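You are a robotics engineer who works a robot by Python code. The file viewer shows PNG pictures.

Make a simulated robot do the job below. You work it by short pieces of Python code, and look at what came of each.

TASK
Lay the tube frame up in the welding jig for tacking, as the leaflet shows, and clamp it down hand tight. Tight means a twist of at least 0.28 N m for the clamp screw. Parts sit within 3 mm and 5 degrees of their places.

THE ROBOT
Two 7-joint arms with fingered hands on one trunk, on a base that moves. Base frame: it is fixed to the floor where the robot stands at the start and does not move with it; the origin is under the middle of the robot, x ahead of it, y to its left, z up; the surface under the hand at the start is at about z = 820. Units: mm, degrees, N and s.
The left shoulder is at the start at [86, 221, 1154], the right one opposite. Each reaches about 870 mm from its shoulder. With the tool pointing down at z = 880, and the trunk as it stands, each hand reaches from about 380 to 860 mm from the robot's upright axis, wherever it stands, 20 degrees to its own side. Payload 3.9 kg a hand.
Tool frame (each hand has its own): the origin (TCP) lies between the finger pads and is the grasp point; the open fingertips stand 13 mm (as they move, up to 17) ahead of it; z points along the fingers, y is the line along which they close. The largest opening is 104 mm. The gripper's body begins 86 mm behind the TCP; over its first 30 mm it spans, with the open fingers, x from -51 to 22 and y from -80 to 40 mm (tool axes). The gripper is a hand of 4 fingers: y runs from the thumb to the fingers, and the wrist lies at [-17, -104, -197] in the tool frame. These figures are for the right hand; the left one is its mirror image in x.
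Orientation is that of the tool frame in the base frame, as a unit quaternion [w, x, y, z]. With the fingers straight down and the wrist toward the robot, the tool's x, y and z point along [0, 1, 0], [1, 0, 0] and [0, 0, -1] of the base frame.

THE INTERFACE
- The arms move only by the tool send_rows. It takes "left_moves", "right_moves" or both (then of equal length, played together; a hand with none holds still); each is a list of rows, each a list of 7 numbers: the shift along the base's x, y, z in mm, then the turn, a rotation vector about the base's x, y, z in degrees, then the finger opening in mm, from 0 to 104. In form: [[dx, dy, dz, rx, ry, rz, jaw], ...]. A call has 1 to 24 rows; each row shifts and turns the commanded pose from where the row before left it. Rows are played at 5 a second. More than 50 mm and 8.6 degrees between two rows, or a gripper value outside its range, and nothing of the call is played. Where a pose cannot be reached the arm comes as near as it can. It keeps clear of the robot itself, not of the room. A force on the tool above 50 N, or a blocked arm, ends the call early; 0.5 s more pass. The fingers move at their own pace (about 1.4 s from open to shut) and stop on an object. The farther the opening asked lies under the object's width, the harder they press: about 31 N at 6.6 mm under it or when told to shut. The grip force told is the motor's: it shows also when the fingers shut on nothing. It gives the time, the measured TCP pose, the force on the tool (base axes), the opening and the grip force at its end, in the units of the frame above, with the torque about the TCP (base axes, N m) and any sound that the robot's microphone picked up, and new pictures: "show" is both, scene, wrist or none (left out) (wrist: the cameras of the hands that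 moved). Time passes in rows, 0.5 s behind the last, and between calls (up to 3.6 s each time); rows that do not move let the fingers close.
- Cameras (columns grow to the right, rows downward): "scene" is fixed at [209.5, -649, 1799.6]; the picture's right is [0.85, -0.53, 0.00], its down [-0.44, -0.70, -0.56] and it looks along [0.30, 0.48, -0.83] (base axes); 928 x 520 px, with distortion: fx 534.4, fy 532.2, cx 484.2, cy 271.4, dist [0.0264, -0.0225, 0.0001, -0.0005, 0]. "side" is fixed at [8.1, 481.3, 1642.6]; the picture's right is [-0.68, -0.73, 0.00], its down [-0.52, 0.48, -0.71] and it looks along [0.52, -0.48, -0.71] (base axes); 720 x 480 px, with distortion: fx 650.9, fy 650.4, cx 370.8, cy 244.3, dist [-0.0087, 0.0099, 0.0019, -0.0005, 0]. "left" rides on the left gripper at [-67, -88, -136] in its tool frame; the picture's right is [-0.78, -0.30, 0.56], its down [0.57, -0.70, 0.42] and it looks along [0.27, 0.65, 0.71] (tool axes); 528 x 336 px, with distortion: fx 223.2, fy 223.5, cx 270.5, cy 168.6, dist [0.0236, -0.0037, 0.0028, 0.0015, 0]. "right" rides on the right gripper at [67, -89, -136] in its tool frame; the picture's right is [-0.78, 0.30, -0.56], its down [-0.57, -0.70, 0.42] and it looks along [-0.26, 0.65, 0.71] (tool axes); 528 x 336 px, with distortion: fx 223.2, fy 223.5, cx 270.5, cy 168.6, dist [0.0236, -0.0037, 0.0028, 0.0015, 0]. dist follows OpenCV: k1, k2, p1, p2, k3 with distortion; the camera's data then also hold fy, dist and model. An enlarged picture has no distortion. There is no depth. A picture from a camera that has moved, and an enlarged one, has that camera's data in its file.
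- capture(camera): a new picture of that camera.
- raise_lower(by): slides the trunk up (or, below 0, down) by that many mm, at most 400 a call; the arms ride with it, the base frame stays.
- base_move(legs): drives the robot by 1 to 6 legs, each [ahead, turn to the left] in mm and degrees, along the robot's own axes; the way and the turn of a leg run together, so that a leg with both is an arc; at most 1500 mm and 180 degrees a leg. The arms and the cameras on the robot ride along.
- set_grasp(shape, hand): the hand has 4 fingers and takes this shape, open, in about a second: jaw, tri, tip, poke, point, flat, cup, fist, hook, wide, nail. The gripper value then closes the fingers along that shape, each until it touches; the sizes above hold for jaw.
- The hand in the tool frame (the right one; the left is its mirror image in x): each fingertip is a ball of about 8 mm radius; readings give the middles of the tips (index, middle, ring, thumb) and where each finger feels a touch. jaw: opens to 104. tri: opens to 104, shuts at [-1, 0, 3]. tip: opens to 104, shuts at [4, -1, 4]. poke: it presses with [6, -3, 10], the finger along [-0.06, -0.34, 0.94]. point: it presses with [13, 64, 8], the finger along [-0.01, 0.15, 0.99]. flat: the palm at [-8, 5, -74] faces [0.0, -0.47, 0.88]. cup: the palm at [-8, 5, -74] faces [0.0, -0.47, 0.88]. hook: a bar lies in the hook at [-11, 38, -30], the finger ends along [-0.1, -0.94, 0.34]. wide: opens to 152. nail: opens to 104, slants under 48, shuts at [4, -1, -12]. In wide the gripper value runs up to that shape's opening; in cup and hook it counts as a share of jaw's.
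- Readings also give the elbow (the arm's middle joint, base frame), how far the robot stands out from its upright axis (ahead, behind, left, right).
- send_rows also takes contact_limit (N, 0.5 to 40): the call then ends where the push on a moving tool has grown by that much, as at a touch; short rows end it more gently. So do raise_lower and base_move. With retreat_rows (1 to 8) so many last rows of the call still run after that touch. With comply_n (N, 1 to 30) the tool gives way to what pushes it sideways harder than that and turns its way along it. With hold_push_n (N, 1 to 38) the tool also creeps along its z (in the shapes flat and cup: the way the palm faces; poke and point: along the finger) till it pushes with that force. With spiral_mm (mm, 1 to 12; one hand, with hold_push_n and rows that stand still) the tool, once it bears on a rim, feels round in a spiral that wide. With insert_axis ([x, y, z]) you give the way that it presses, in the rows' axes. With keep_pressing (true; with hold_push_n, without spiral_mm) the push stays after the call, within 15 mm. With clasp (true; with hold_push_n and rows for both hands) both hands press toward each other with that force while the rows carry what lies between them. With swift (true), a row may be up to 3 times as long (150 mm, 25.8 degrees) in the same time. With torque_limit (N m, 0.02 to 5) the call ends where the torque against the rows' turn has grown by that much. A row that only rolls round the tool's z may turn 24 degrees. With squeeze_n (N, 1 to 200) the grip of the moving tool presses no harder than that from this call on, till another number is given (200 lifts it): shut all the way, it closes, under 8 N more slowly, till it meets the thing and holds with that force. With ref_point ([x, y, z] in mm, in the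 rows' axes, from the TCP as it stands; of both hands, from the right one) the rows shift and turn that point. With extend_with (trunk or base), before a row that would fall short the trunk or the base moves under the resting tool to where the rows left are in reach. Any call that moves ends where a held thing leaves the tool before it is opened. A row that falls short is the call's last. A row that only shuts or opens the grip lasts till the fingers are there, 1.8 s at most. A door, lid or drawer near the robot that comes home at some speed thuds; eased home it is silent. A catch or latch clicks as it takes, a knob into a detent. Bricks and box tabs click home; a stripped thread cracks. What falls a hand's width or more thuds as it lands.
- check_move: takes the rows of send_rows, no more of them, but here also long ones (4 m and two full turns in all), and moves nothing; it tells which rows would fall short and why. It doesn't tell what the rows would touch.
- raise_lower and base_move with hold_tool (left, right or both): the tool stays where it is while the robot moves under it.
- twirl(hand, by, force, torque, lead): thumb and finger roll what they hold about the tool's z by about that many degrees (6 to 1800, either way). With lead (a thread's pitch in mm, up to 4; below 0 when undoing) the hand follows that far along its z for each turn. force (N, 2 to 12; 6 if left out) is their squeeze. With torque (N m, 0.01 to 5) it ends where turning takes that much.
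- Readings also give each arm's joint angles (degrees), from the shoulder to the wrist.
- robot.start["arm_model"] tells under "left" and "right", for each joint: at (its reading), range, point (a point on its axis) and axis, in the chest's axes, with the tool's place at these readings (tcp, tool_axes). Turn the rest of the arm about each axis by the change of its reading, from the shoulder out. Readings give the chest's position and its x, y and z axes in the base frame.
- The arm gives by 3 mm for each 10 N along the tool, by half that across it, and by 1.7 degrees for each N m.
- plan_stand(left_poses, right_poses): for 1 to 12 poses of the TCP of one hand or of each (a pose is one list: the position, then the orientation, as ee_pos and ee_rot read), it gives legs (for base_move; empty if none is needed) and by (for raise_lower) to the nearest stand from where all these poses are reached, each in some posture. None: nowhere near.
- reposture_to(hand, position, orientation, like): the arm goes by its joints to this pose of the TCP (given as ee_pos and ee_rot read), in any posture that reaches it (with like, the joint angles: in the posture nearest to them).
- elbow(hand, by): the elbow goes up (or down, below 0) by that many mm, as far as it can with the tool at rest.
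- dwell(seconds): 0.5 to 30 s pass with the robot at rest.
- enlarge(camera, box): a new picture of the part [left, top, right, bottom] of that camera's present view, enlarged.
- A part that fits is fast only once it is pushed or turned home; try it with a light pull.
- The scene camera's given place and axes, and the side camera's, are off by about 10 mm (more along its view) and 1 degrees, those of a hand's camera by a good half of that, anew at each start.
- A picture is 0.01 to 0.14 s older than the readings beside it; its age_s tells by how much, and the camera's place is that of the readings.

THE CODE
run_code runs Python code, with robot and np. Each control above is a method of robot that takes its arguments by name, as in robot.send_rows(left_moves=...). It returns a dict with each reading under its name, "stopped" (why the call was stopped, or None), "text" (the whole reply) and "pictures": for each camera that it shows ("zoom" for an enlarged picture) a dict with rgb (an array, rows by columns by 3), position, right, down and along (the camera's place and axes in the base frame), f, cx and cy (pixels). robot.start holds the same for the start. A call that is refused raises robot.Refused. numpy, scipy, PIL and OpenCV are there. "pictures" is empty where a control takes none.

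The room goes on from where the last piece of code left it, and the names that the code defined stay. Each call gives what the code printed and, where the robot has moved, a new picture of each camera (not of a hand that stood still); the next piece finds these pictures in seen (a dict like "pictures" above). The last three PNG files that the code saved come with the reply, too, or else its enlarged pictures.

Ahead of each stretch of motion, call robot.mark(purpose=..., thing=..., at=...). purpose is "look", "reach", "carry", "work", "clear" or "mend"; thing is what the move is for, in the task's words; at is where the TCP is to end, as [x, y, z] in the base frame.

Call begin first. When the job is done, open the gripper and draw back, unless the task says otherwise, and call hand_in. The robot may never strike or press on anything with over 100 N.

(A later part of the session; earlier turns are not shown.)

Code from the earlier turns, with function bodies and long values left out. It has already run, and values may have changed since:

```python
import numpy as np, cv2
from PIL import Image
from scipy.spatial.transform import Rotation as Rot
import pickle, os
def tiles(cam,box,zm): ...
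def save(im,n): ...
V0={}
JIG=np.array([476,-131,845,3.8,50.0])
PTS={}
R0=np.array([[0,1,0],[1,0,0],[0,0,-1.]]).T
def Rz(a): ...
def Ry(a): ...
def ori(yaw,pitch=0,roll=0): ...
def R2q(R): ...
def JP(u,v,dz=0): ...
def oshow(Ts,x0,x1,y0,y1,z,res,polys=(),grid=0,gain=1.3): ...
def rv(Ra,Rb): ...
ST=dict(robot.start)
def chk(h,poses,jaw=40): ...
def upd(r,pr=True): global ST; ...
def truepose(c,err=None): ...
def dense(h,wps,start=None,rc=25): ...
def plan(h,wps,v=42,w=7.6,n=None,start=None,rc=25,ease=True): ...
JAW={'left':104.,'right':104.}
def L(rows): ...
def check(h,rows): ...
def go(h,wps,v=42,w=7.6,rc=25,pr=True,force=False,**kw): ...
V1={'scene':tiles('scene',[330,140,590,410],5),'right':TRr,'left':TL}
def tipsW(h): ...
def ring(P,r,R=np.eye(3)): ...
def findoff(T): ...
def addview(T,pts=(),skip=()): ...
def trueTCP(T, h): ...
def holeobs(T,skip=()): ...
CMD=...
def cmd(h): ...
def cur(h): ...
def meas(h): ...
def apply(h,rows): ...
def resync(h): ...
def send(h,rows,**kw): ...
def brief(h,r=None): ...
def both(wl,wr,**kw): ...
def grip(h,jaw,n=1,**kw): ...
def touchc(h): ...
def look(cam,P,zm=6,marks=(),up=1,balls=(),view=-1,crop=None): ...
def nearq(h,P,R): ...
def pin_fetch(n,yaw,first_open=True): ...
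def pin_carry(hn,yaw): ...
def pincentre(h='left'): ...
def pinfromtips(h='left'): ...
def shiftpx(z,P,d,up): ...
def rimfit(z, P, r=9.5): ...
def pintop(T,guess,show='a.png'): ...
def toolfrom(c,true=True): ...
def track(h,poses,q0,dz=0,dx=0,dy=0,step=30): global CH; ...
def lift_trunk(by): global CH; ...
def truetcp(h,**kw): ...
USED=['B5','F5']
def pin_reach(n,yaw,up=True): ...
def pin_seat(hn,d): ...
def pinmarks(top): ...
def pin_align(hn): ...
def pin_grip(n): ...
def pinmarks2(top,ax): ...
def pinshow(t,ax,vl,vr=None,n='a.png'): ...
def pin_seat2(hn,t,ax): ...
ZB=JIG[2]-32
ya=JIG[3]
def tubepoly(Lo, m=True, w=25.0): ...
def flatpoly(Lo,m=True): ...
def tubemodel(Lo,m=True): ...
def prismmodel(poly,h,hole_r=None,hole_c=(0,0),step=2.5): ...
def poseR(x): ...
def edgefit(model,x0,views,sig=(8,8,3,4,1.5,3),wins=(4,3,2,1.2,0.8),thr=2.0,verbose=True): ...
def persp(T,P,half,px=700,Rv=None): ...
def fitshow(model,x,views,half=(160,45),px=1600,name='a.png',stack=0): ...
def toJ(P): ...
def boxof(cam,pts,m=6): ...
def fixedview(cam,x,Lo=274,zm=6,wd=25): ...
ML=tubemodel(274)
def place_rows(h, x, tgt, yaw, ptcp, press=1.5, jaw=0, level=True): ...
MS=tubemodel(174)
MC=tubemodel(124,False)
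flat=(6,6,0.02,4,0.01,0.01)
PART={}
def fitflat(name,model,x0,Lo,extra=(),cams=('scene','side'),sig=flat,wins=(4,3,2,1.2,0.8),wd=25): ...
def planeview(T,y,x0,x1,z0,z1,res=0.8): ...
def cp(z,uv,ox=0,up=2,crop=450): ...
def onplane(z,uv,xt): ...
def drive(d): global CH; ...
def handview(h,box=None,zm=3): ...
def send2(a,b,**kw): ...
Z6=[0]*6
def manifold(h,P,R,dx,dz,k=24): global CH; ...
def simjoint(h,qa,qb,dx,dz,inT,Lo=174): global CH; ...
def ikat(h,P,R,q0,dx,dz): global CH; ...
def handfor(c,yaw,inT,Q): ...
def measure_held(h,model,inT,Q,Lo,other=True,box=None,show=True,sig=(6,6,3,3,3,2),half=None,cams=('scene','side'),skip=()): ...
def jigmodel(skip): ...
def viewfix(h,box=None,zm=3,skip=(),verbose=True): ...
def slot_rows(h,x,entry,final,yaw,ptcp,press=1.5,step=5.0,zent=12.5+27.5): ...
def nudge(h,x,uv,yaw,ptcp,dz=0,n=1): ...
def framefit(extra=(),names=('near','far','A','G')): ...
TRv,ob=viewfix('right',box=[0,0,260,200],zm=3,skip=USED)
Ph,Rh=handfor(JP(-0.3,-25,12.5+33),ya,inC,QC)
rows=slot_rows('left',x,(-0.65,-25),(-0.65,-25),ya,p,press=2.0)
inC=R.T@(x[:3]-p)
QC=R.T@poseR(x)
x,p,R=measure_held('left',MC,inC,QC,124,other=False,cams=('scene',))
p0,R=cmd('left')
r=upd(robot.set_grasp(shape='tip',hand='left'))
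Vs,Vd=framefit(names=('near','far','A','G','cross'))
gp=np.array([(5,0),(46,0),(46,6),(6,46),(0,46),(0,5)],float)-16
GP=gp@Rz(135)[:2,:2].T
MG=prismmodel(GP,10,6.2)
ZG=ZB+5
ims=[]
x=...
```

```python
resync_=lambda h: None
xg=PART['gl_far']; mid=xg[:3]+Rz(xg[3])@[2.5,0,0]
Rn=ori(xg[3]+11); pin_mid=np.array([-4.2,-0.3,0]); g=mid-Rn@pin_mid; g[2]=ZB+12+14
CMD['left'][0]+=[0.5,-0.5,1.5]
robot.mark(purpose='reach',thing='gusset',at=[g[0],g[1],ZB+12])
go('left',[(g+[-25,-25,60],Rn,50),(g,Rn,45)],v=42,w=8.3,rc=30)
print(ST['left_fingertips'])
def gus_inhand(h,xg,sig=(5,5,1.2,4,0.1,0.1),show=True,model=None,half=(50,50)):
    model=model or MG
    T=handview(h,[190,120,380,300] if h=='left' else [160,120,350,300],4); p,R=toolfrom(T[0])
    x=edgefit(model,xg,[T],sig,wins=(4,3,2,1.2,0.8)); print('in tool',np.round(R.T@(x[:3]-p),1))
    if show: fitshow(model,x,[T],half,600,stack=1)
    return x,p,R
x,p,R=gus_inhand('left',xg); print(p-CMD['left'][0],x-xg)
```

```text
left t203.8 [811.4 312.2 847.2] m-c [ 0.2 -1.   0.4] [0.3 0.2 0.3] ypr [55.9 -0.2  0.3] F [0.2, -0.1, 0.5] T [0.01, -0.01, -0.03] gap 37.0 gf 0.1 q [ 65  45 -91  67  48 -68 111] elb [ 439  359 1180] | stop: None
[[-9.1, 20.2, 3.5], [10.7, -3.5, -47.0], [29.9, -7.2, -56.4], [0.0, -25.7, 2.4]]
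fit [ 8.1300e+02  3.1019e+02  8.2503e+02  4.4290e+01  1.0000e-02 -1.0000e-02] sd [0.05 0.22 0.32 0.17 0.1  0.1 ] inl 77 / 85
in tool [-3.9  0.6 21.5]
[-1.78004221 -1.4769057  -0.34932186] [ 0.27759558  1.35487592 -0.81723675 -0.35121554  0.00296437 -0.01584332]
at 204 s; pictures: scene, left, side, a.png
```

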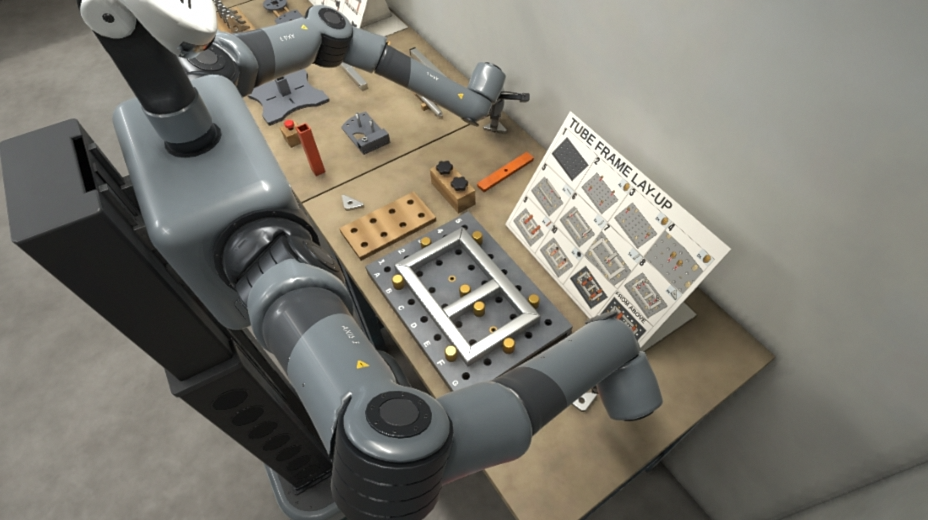

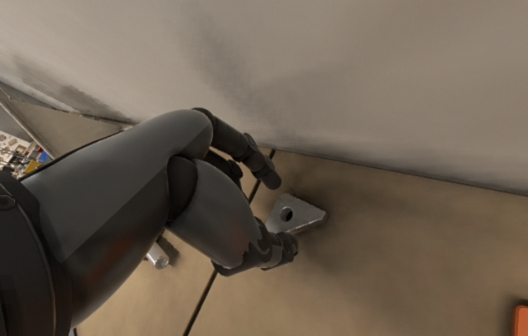

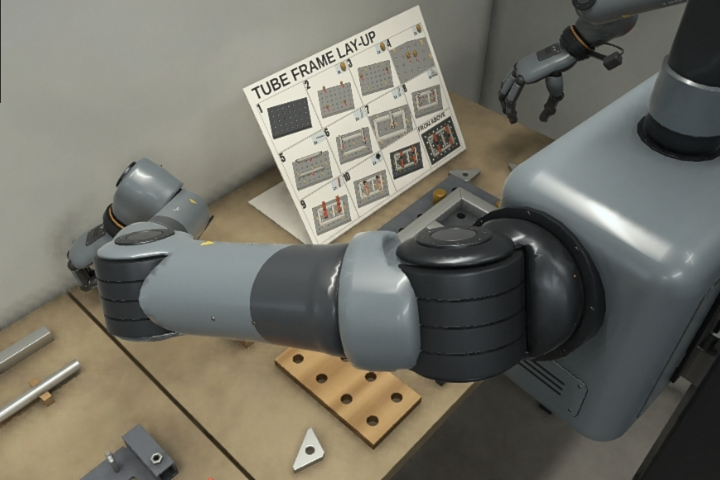

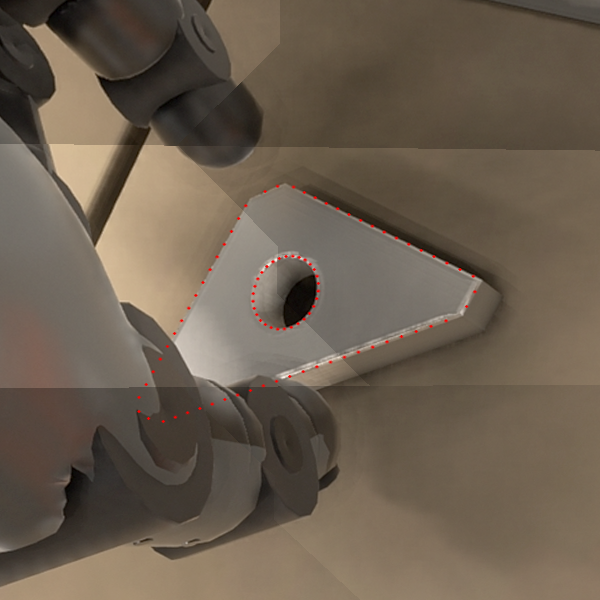

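```python
d=R@np.array([0,4.5,0])
send('left',[[d[0],d[1],-1,0,0,0,57],Z6+[57]]); brief('left'); print(ST['left_fingertips'])
x,p,R=gus_inhand('left',xg)
tp=np.array(ST['left_fingertips'])[[0,3]]; loc=(p+tp@R.T-x[:3])@poseR(x); print('tips in gusset frame',loc.round(1))
```

```text
left t204.6 [814.3 315.8 846.3] m-c [ 0.6 -1.1  0.5] [0.3 0.  0.3] ypr [55.9 -0.2  0.2] F [0.1, -0.2, -1.1] T [0.05, 0.01, 0.02] gap 54.6 gf 0.0 q [ 65  45 -90  66  48 -67 110] elb [ 437  356 1182] | stop: None
[[-10.2, 35.4, 4.1], [10.9, -2.5, -45.9], [30.0, -7.5, -54.3], [-0.1, -37.2, 2.3]]
fit [ 8.1380e+02  3.0903e+02  8.2483e+02  4.4300e+01 -0.0000e+00  1.0000e-02] sd [0.05 0.22 0.33 0.16 0.1  0.1 ] inl 72 / 79
in tool [-3.9 -4.2 20.9]
tips in gusset frame [[ 40.1   1.8  16.9]
 [-33.1  -3.1  18.5]]
at 205 s; pictures: scene, left, side, a.png
```

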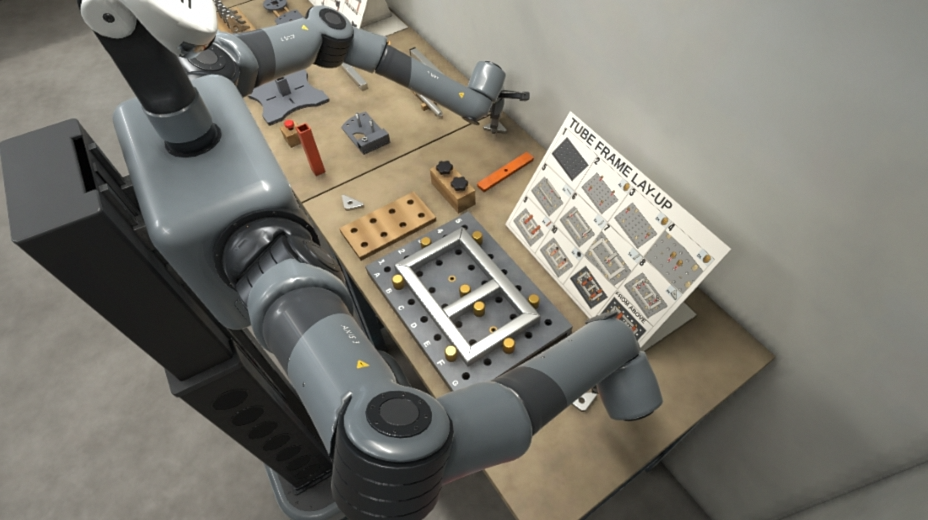

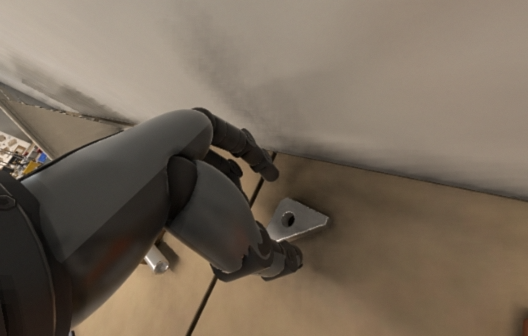

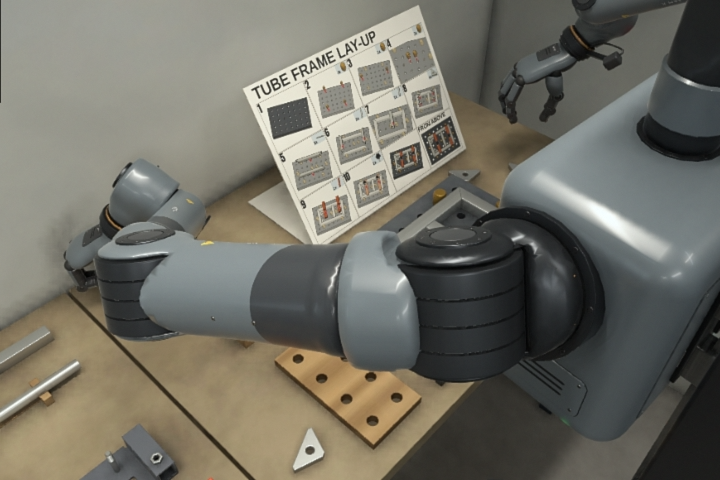

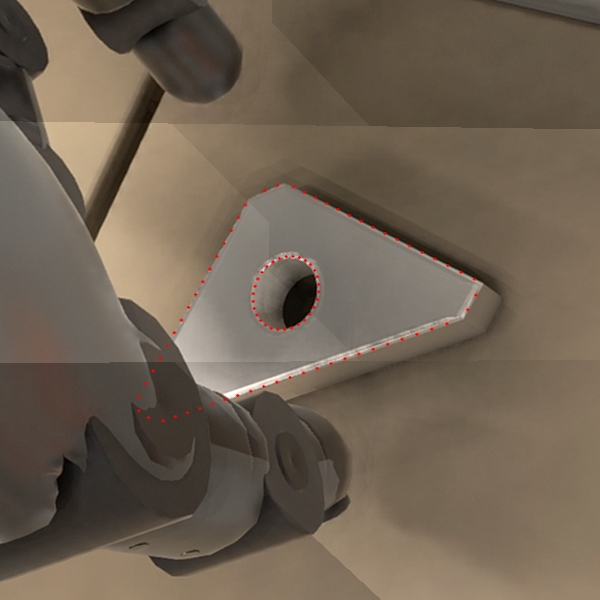

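```python
r=send('left',[[0,0,-4,0,0,0,50],[0,0,-4,0,0,0,46],[0,0,-3,0,0,0,46],[0,0,-2,0,0,0,46],[0,0,-1.5,0,0,0,46],[0,0,-1.5,0,0,0,46]],contact_limit=2.5); brief('left'); print(ST['left_fingertips'],ST.get('left_touch'))
x,p,R=gus_inhand('left',xg)
```

```text
left t206.3 [813.  318.3 832.4] m-c [0. 0. 0.] [0. 0. 0.] ypr [55.9 -0.2  0.2] F [-0.5, -1.0, -0.3] T [-0.04, 0.01, -0.02] gap 46.4 gf 0.0 q [ 64  43 -91  64  47 -66 110] elb [ 442  353 1176] | stop: stopped in row 6 (left hand): the force on the tool changed by as much as was asked; the commanded pose now lies on the row's line, as far along as the tool got
[[-8.9, 30.4, 2.8], [10.9, -2.5, -45.9], [30.0, -7.5, -54.3], [-0.1, -32.3, 3.6]] [None, None, None, [-3.4, -35.9, 12.0]]
fit [ 8.1463e+02  3.1189e+02  8.2487e+02  4.4010e+01  1.0000e-02 -1.0000e-02] sd [0.05 0.24 0.33 0.17 0.1  0.1 ] inl 68 / 78
in tool [-4.2 -2.6  8.8]
at 206 s; pictures: scene, left, side, a.png
```

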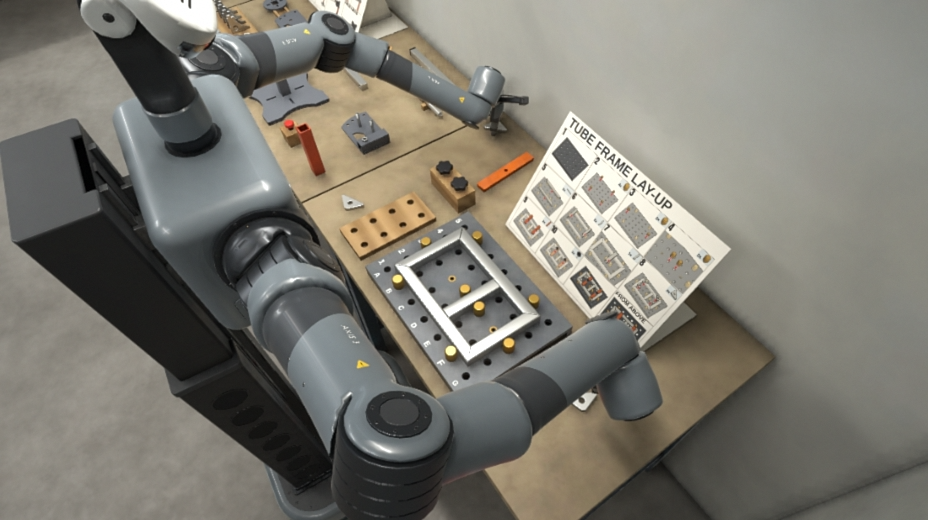

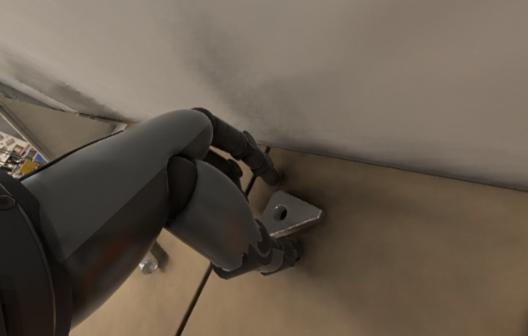

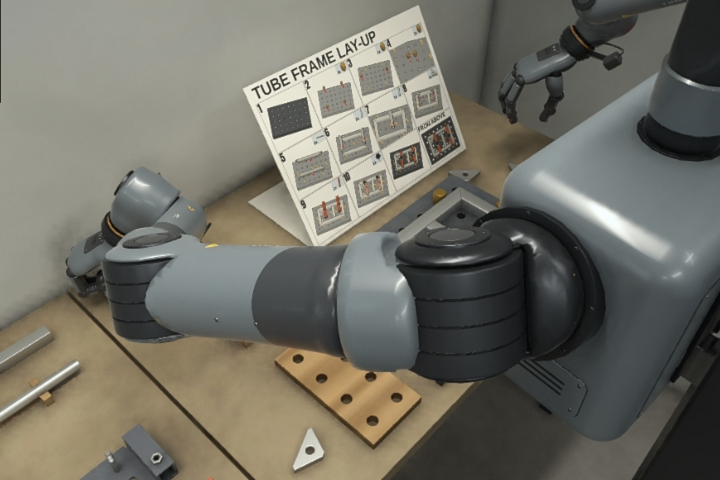

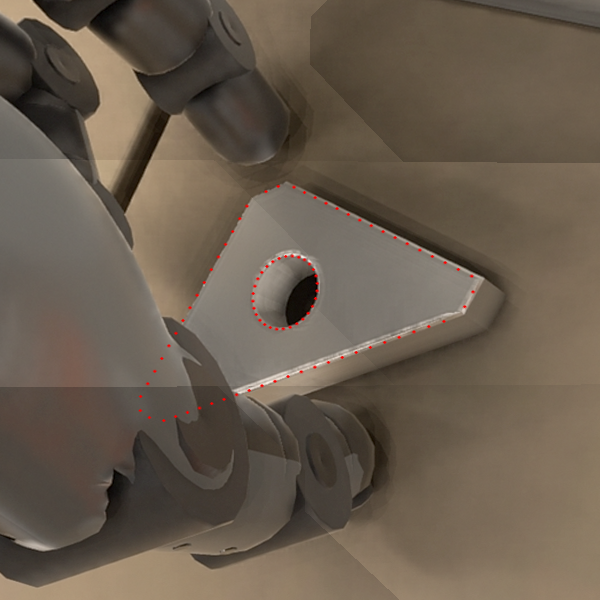

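```python
r=send('left',[Z6+[0]]*2,squeeze_n=18,hold_push_n=2); brief('left'); print(ST['left_fingertips'],ST.get('left_touch'))
robot.mark(purpose='carry',thing='gusset to the far left corner',at=JP(25,75,12).tolist())
r=send('left',[[0,0,4,0,0,0,0],[0,0,8,0,0,0,0]]); brief('left'); print(ST['left_fingertips'],ST.get('left_touch'))
x0=x.copy(); x0[2]+=12
x,p,R=gus_inhand('left',x0,sig=(5,5,3,6,8,8))
```

```text
left t208.2 [812.8 317.6 832.7] m-c [0. 0. 0.] [0. 0. 0.] ypr [55.9 -0.2  0.2] F [0.1, -0.4, 0.2] T [-0.01, 0.02, -0.02] gap 26.8 gf 17.7 q [ 64  43 -91  64  47 -66 110] elb [ 442  355 1170] | stop: None
[[-7.0, 19.1, 3.9], [11.3, -3.4, -54.3], [29.8, -6.8, -62.1], [2.8, -22.9, 2.6]] [[-6.4, 14.7, 3.7], None, None, [0.8, -19.2, 2.6]]
left t209.0 [813.6 316.  844.2] m-c [ 0.8 -1.6 -0.5] [0. 0. 0.] ypr [55.9 -0.2  0.2] F [0.3, 0.0, -1.0] T [0.03, -0.02, 0.03] gap 26.4 gf 17.9 q [ 65  45 -90  66  47 -67 110] elb [ 438  355 1180] | stop: None
[[-7.0, 19.1, 3.9], [10.5, -2.1, -57.3], [30.1, -5.3, -63.7], [2.6, -24.1, 3.0]] [[-6.6, 14.0, 4.4], None, None, [-0.2, -18.3, 2.9]]
fit [ 8.1422e+02  3.1290e+02  8.3464e+02  4.0770e+01 -7.9000e-01 -5.6000e-01] sd [0.08 0.47 0.61 0.22 0.61 0.55] inl 70 / 79
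in tool [-3.1 -2.1  9.3]
at 209 s; pictures: scene, left, side, a.png
```

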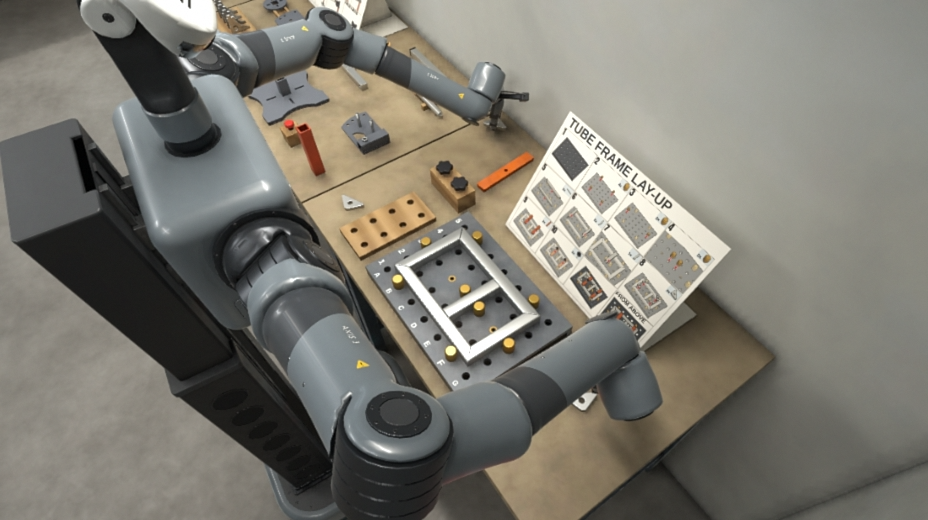

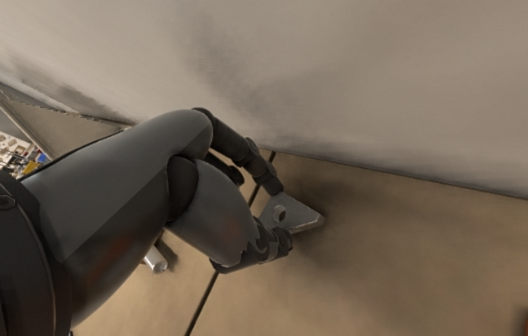

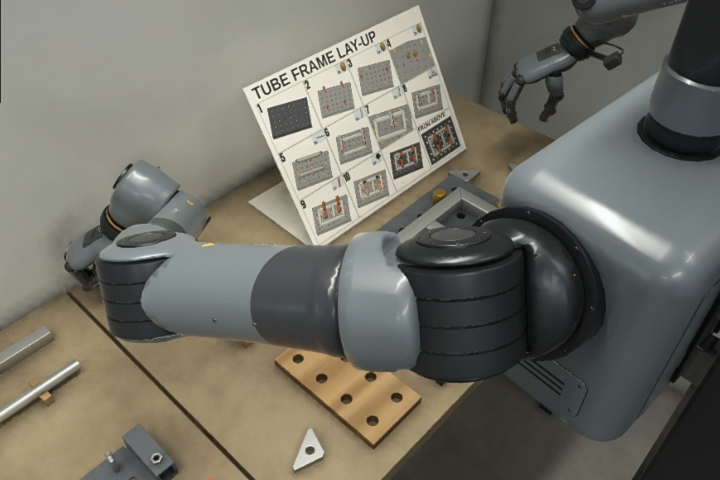

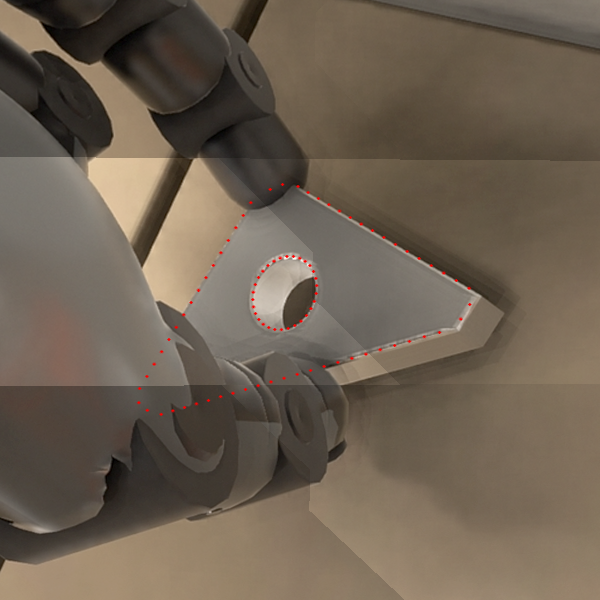

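```python
inG=np.array([-3.1,-2.1,7.6]); QG=R.T@Rz(x[3])
FIN={'FL':(46.6,96.8,45),'NL':(-47.4,95.8,135),'FR':(45.7,-97.4,-45),'NR':(-47.3,-96.5,-135)}
def setpose(k,off): return np.array(FIN[k][:2])+off
uv=setpose('FL',np.array([-23,-23.]))
Ph,Rh=handfor(JP(*uv,5+9),ya+45,inG,QG); print(Ph,Rot.from_matrix(Rh@R0.T).as_euler('ZYX',degrees=True))
p0,R=cmd('left')
wl=[(p0+[-20,-20,85],R,0),([620,110,945],Rh,0),(Ph+[0,0,48],Rh,0),(Ph,Rh,0)]
go('left',wl,v=36,rc=24); print(ST['left_touch'])
x,p,R=measure_held('left',MG,inG,QG,70,other=False,cams=('scene',),sig=(5,5,2,5,4,4),half=(60,45),skip=['B4','C4'])
```

```text
[486.25514443 -46.50306218 874.47160805] [64.48126448 -0.19876311  0.27597448]
NOT MOVED: left hand would fall short: row 15, 16 (row 15: joint 6, 7 at its end (1 is at the shoulder); short by 8.0 mm and 0.0 degrees; another posture of the arm reaches the last pose; with extend_with the robot looks for a place from which the rows are in reach)
left fingertips at the last pose, as now bent (base frame): [[502.0, -33.0, 870.0], [476.0, -44.0, 931.0], [458.0, -39.0, 938.0], [475.0, -68.0, 871.0]]
Traceback (most recent call last):
  File "code90", line 9, in <module>
    go('left',wl,v=36,rc=24); print(ST['left_touch'])
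    ~~^^^^^^^^^^^^^^^^^^^^^^
  File "code21", line 50, in go
    if not c.startswith('every') and not force: print('NOT MOVED:',c); raise RuntimeError('unreachable')
                                                                       ^^^^^^^^^^^^^^^^^^^^^^^^^^^^^^^^^
RuntimeError: unreachable
at 209 s; pictures: scene, side
```

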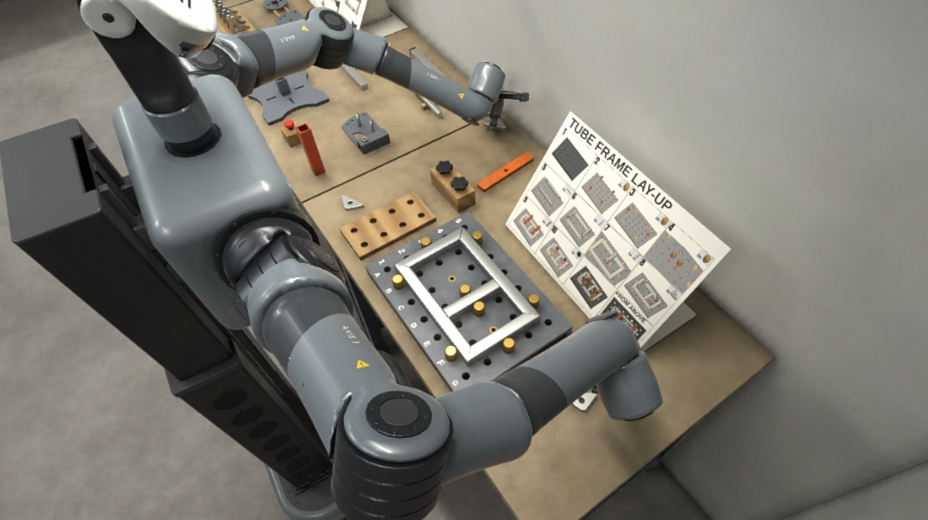

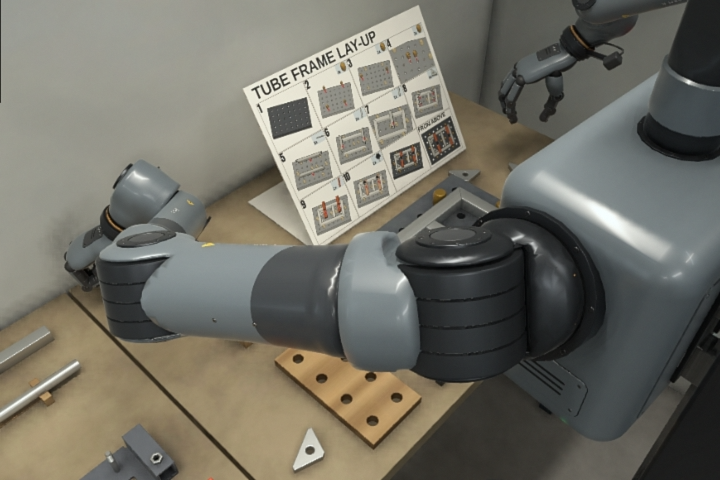

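```python
uv=setpose('NL',np.array([23,-23.]))
Ph,Rh=handfor(JP(*uv,5+9),ya+135,inG,QG); print(Ph,Rot.from_matrix(Rh@R0.T).as_euler('ZYX',degrees=True))
p0,R=cmd('left'); back=Rz(ya+135)[:,0]
seq=[(p0+[-25,-20,90],ori(40)),([660,170,945],ori(-40)),([540,60,945],ori(-120)),(Ph+[0,0,52],Rh),(Ph,Rh),(Ph-45*back,Rh),(Ph+10*back,Rh)]
[print(o) for o in track('left',[(p0,R)]+seq,ST['left_joint angles'],105,108)]
print(chk('left',seq,0)['text'].split('\n')[0])
print('gl_near I:'); 
for s in track('left',[(Ph,Rh),([400,200,930],ori(-130)),([372,258,833],ori(-116)),([450,0,940],ori(-50)),(JP(17,-88,12),ori(-7)),(JP(-20,-85,12),ori(-7))],[95,25,-98,118,115,-88,-120],105,108): print('  ',s)
for dz in(105,200):
  print('right',dz)
  for s in track('right',[([549,-428,833],ori(31)),([500,-300,930],ori(25)),(JP(-17,-88,12),ori(16)),(JP(20,-85,12),ori(16)),([560,-300,930],ori(80)),([618,-338,833],ori(130)),([560,-200,930],ori(80)),(JP(24,74,12),ori(38)),(JP(-8,42,12),ori(38))],ST['right_joint angles'],dz,108): print('  ',s)
```

```text
[437.15194159 -56.22849787 874.47160805] [154.48126448  -0.19876311   0.27597448]
[ 61  44 -84  65  43 -68 108] e0 m47 w99 elb[ 435  356 1168]
[ 61  60 -78  90  42 -71  97] e0 m44 w45 elb[ 403  417 1213]
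[ 57  78 -77 120  60 -35  28] e0 m24 w25 elb[ 340  472 1249]
[ 56  59 -63 116 107 -67 -61] e0 m28 w23 elb[ 397  420 1198]
[  86   21  -89  101  120  -88 -114] e0 m27 w26 elb[ 488  210 1250]
[  82   17  -93   96  115  -86 -116] e0 m29 w29 elb[ 484  201 1219]
[  83   10  -92   83  117  -89 -121] e0 m26 w28 elb[ 479  165 1217]
[  81   18  -93   99  114  -85 -115] e0 m30 w28 elb[ 484  209 1219]
every row is in reach
gl_near I:
   [  82   17  -93   96  115  -85 -116] e0 m30 w99 elb[ 484  201 1220]
   [ 56  95 -77 141 118 -59 -86] e0 m3 w5 elb[ 274  498 1298]
   [ 35  96 -77 134 111 -45 -92] e0 m10 w3 elb[ 242  507 1277]
   [-20  -4 -45 138  -5 -91 -19] e0 m6 w-22 elb[102 180 974]
   [ 32  -5 -78  89  -7 -91  81] e0 m18 w10 elb[ 331  156 1011]
   [ 30  -5 -82  92  -9 -95  84] e0 m18 w18 elb[ 322  158 1005]
right 105
   [ 23  99 -64 112 107 -11 -29] e0 m32 w99 elb[ 223 -509 1283]
   [-13 120 -35 131 -25  -5 116] e0 m13 w19 elb[ 207 -484 1375]
   [-66 147  10 133 -29 -39 149] e28 m0 w3 elb[ 344 -414 1376]
   [-66 147  15 128 -25 -35 147] e47 m0 w-36 elb[ 345 -412 1377]
   [-61 142  12 102  17  40  48] e0 m5 w-156 elb[ 325 -425 1385]
   [-66 147  14  65  16  73  10] e346 m0 w-299 elb[ 345 -412 1377]
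   [-64 147  23 110  17  28  56] e0 m0 w-308 elb[ 345 -407 1384]
   [-66 147  34 129 -14 -35 131] e219 m0 w-168 elb[ 350 -404 1382]
   [-66 147  28 132 -22 -36 133] e172 m0 w-195 elb[ 349 -406 1380]
right 200
   [ 18  83 -64  97 106 -10 -37] e0 m47 w99 elb[ 241 -504 1299]
   [ 103   84 -147  127  164   21  -66] e56 m0 w0 elb[ 331 -461 1452]
   [  90   49 -146  127  164   55  -41] e41 m0 w-26 elb[ 453 -356 1384]
   [  94   43 -147  123  164   51  -35] e70 m0 w-57 elb[ 468 -322 1397]
   [ 40  84 -69 106 121 -41 -74] e0 m38 w-23 elb[ 288 -495 1333]
   [  46   43  -60   45  105  -87 -130] e0 m28 w33 elb[ 399 -370 1212]
   [ 24  71 -50 115  91 -46 -48] e0 m29 w34 elb[ 281 -481 1256]
   [ -1  39 -56 118   3 -50  29] e0 m26 w21 elb[ 189 -386 1107]
   [ -7  47 -55 123   1 -46  31] e0 m21 w23 elb[ 161 -416 1131]
at 209 s; pictures: scene, side
```

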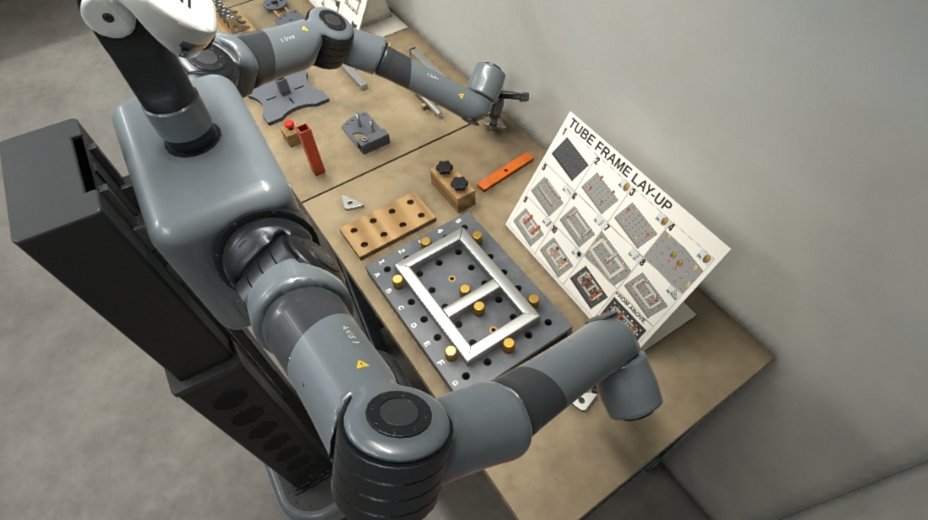

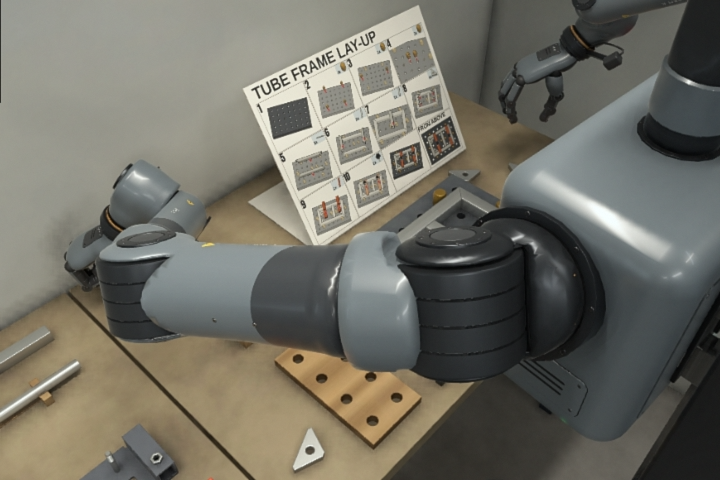

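```python
import inspect
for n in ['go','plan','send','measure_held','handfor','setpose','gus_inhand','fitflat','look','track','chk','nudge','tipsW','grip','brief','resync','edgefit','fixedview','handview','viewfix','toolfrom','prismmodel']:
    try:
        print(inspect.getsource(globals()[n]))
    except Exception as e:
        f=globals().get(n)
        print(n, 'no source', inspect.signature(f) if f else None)
print(brief('left'),brief('right'))
print(inG,QG)
print(ST.keys())
```

```text
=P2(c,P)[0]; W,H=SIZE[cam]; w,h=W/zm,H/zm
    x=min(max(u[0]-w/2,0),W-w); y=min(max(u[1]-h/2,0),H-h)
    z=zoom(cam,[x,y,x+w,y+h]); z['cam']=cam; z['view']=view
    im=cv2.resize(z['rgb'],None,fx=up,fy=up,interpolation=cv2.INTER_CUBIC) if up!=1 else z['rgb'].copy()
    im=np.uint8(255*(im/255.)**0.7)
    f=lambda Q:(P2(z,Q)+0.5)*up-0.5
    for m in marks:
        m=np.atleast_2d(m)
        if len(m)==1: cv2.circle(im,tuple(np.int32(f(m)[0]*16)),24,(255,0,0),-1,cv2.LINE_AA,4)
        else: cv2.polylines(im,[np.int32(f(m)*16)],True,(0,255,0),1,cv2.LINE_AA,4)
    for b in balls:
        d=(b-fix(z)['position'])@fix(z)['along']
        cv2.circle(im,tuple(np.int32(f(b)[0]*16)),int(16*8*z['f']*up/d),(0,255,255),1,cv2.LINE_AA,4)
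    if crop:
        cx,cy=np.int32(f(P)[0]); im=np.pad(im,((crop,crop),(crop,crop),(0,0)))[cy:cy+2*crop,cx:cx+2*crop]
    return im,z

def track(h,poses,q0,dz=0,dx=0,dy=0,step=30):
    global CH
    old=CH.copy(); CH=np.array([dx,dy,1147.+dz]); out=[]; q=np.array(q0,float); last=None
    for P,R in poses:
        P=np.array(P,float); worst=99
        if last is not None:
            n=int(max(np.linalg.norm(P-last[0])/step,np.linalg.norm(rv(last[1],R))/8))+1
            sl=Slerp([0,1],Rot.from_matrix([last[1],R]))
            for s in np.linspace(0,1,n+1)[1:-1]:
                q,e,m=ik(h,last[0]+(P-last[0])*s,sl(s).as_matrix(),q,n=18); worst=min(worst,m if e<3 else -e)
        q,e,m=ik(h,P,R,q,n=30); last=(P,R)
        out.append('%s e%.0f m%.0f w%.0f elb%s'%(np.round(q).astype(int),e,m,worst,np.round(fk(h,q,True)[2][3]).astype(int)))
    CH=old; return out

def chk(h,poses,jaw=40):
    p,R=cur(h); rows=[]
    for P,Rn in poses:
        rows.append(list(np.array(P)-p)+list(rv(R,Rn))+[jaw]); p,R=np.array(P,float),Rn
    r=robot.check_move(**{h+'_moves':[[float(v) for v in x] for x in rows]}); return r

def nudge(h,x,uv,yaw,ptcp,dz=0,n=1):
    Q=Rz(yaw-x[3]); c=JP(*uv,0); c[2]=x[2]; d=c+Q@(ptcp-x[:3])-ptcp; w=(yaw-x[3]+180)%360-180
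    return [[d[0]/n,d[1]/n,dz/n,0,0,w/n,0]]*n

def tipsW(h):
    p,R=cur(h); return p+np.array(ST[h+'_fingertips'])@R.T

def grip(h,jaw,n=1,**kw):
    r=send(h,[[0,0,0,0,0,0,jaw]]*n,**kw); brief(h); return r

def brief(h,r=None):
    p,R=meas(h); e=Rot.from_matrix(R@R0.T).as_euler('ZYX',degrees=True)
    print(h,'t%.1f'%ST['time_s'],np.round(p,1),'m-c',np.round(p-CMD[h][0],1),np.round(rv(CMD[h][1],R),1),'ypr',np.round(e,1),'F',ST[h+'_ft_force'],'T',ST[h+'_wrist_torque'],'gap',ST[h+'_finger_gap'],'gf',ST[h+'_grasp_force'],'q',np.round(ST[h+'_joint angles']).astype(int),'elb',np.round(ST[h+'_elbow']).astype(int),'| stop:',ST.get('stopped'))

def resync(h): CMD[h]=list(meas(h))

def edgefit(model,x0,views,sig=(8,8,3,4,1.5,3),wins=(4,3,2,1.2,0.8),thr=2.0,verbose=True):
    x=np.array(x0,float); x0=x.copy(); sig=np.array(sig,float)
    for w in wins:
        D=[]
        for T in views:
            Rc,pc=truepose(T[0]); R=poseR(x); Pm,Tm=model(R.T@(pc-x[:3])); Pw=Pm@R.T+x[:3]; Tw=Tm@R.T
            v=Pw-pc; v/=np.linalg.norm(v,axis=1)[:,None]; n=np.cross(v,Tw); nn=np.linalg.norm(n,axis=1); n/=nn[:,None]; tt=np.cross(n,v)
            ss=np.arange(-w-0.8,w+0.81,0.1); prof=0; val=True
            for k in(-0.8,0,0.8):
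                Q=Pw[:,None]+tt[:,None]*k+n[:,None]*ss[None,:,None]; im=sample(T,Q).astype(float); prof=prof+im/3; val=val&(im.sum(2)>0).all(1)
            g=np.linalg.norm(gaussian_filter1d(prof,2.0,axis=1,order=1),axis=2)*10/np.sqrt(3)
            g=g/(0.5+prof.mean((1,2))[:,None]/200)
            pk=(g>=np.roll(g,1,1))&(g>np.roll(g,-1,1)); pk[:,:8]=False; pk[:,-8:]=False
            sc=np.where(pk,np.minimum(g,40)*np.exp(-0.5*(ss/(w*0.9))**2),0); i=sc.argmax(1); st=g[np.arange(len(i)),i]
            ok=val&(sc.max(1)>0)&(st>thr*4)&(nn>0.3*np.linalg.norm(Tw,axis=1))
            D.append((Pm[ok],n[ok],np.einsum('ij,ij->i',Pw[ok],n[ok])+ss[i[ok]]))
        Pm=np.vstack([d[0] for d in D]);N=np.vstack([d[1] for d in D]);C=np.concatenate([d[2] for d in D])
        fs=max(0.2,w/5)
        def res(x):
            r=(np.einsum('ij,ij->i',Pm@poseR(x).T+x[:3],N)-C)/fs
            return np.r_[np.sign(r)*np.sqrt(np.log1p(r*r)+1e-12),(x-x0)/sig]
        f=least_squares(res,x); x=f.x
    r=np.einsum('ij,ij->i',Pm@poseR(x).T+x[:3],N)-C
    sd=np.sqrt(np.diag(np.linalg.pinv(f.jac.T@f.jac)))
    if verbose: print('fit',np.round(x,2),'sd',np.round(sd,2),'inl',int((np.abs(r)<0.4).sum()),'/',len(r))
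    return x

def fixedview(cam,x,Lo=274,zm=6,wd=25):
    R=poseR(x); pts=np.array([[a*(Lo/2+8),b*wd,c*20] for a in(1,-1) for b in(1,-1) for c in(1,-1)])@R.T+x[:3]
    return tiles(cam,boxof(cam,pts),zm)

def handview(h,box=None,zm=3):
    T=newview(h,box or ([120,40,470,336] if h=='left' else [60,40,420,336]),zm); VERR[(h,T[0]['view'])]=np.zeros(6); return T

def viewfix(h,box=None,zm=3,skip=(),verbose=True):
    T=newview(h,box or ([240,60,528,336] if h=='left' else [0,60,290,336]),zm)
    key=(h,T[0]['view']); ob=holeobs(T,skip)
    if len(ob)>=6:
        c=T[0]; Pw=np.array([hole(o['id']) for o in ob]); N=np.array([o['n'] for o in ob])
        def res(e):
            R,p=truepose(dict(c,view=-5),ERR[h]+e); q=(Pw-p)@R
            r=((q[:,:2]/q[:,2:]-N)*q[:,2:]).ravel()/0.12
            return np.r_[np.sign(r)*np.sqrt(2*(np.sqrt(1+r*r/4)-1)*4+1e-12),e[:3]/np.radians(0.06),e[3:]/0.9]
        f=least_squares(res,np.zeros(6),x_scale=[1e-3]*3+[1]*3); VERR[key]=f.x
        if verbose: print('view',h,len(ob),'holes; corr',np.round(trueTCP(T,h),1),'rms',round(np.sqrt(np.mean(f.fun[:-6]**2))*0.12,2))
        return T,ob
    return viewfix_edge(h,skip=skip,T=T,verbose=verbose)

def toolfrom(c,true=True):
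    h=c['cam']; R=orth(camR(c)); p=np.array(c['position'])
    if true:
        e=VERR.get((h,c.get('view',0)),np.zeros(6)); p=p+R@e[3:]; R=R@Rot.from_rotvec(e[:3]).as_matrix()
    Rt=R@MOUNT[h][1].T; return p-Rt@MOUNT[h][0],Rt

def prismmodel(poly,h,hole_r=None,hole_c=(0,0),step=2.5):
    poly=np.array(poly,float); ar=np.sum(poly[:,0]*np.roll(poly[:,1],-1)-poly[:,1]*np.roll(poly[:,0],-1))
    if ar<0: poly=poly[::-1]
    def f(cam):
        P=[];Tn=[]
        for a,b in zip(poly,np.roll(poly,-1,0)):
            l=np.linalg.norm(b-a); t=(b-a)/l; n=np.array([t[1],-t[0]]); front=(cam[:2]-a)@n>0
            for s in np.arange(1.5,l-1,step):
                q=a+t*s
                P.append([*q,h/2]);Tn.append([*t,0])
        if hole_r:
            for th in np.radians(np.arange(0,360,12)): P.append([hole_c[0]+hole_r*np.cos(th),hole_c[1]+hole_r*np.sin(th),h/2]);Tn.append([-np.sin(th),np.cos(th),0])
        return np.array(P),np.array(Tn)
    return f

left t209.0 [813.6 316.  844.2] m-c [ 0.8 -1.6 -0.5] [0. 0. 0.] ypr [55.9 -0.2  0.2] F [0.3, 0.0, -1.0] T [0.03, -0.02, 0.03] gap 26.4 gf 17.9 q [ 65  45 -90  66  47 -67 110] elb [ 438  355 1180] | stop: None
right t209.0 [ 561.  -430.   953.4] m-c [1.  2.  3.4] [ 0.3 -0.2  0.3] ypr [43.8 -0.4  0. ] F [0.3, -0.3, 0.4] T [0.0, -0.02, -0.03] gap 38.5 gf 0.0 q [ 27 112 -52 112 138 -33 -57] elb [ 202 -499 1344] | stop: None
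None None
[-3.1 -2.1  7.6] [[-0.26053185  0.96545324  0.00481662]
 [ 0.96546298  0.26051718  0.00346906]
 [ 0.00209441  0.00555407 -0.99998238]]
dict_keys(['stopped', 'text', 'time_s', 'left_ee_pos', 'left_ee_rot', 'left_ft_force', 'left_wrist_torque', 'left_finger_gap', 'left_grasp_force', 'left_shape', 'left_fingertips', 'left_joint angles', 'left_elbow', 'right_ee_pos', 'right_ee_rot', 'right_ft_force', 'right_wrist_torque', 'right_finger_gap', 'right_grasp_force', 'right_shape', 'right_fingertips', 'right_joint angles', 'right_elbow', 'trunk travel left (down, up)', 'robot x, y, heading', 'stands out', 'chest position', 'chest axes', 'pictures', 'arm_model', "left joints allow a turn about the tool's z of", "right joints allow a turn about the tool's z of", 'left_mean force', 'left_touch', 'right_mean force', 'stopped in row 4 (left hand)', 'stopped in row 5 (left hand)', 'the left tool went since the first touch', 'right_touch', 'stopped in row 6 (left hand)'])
at 209 s; pictures: none, as the robot has not moved
```

```python
a=robot.capture(camera='scene')['pictures']['scene']['rgb']; b=robot.capture(camera='side')['pictures']['side']['rgb']; c=robot.capture(camera='left')['pictures']['left']['rgb']
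from PIL import Image
Image.fromarray(a).resize((1392,780),Image.BICUBIC).save('a.png'); Image.fromarray(b).resize((1080,720),Image.BICUBIC).save('b.png'); Image.fromarray(c).resize((1056,672),Image.BICUBIC).save('c.png')
```

```text
at 209 s; pictures: a.png, b.png, c.png
```

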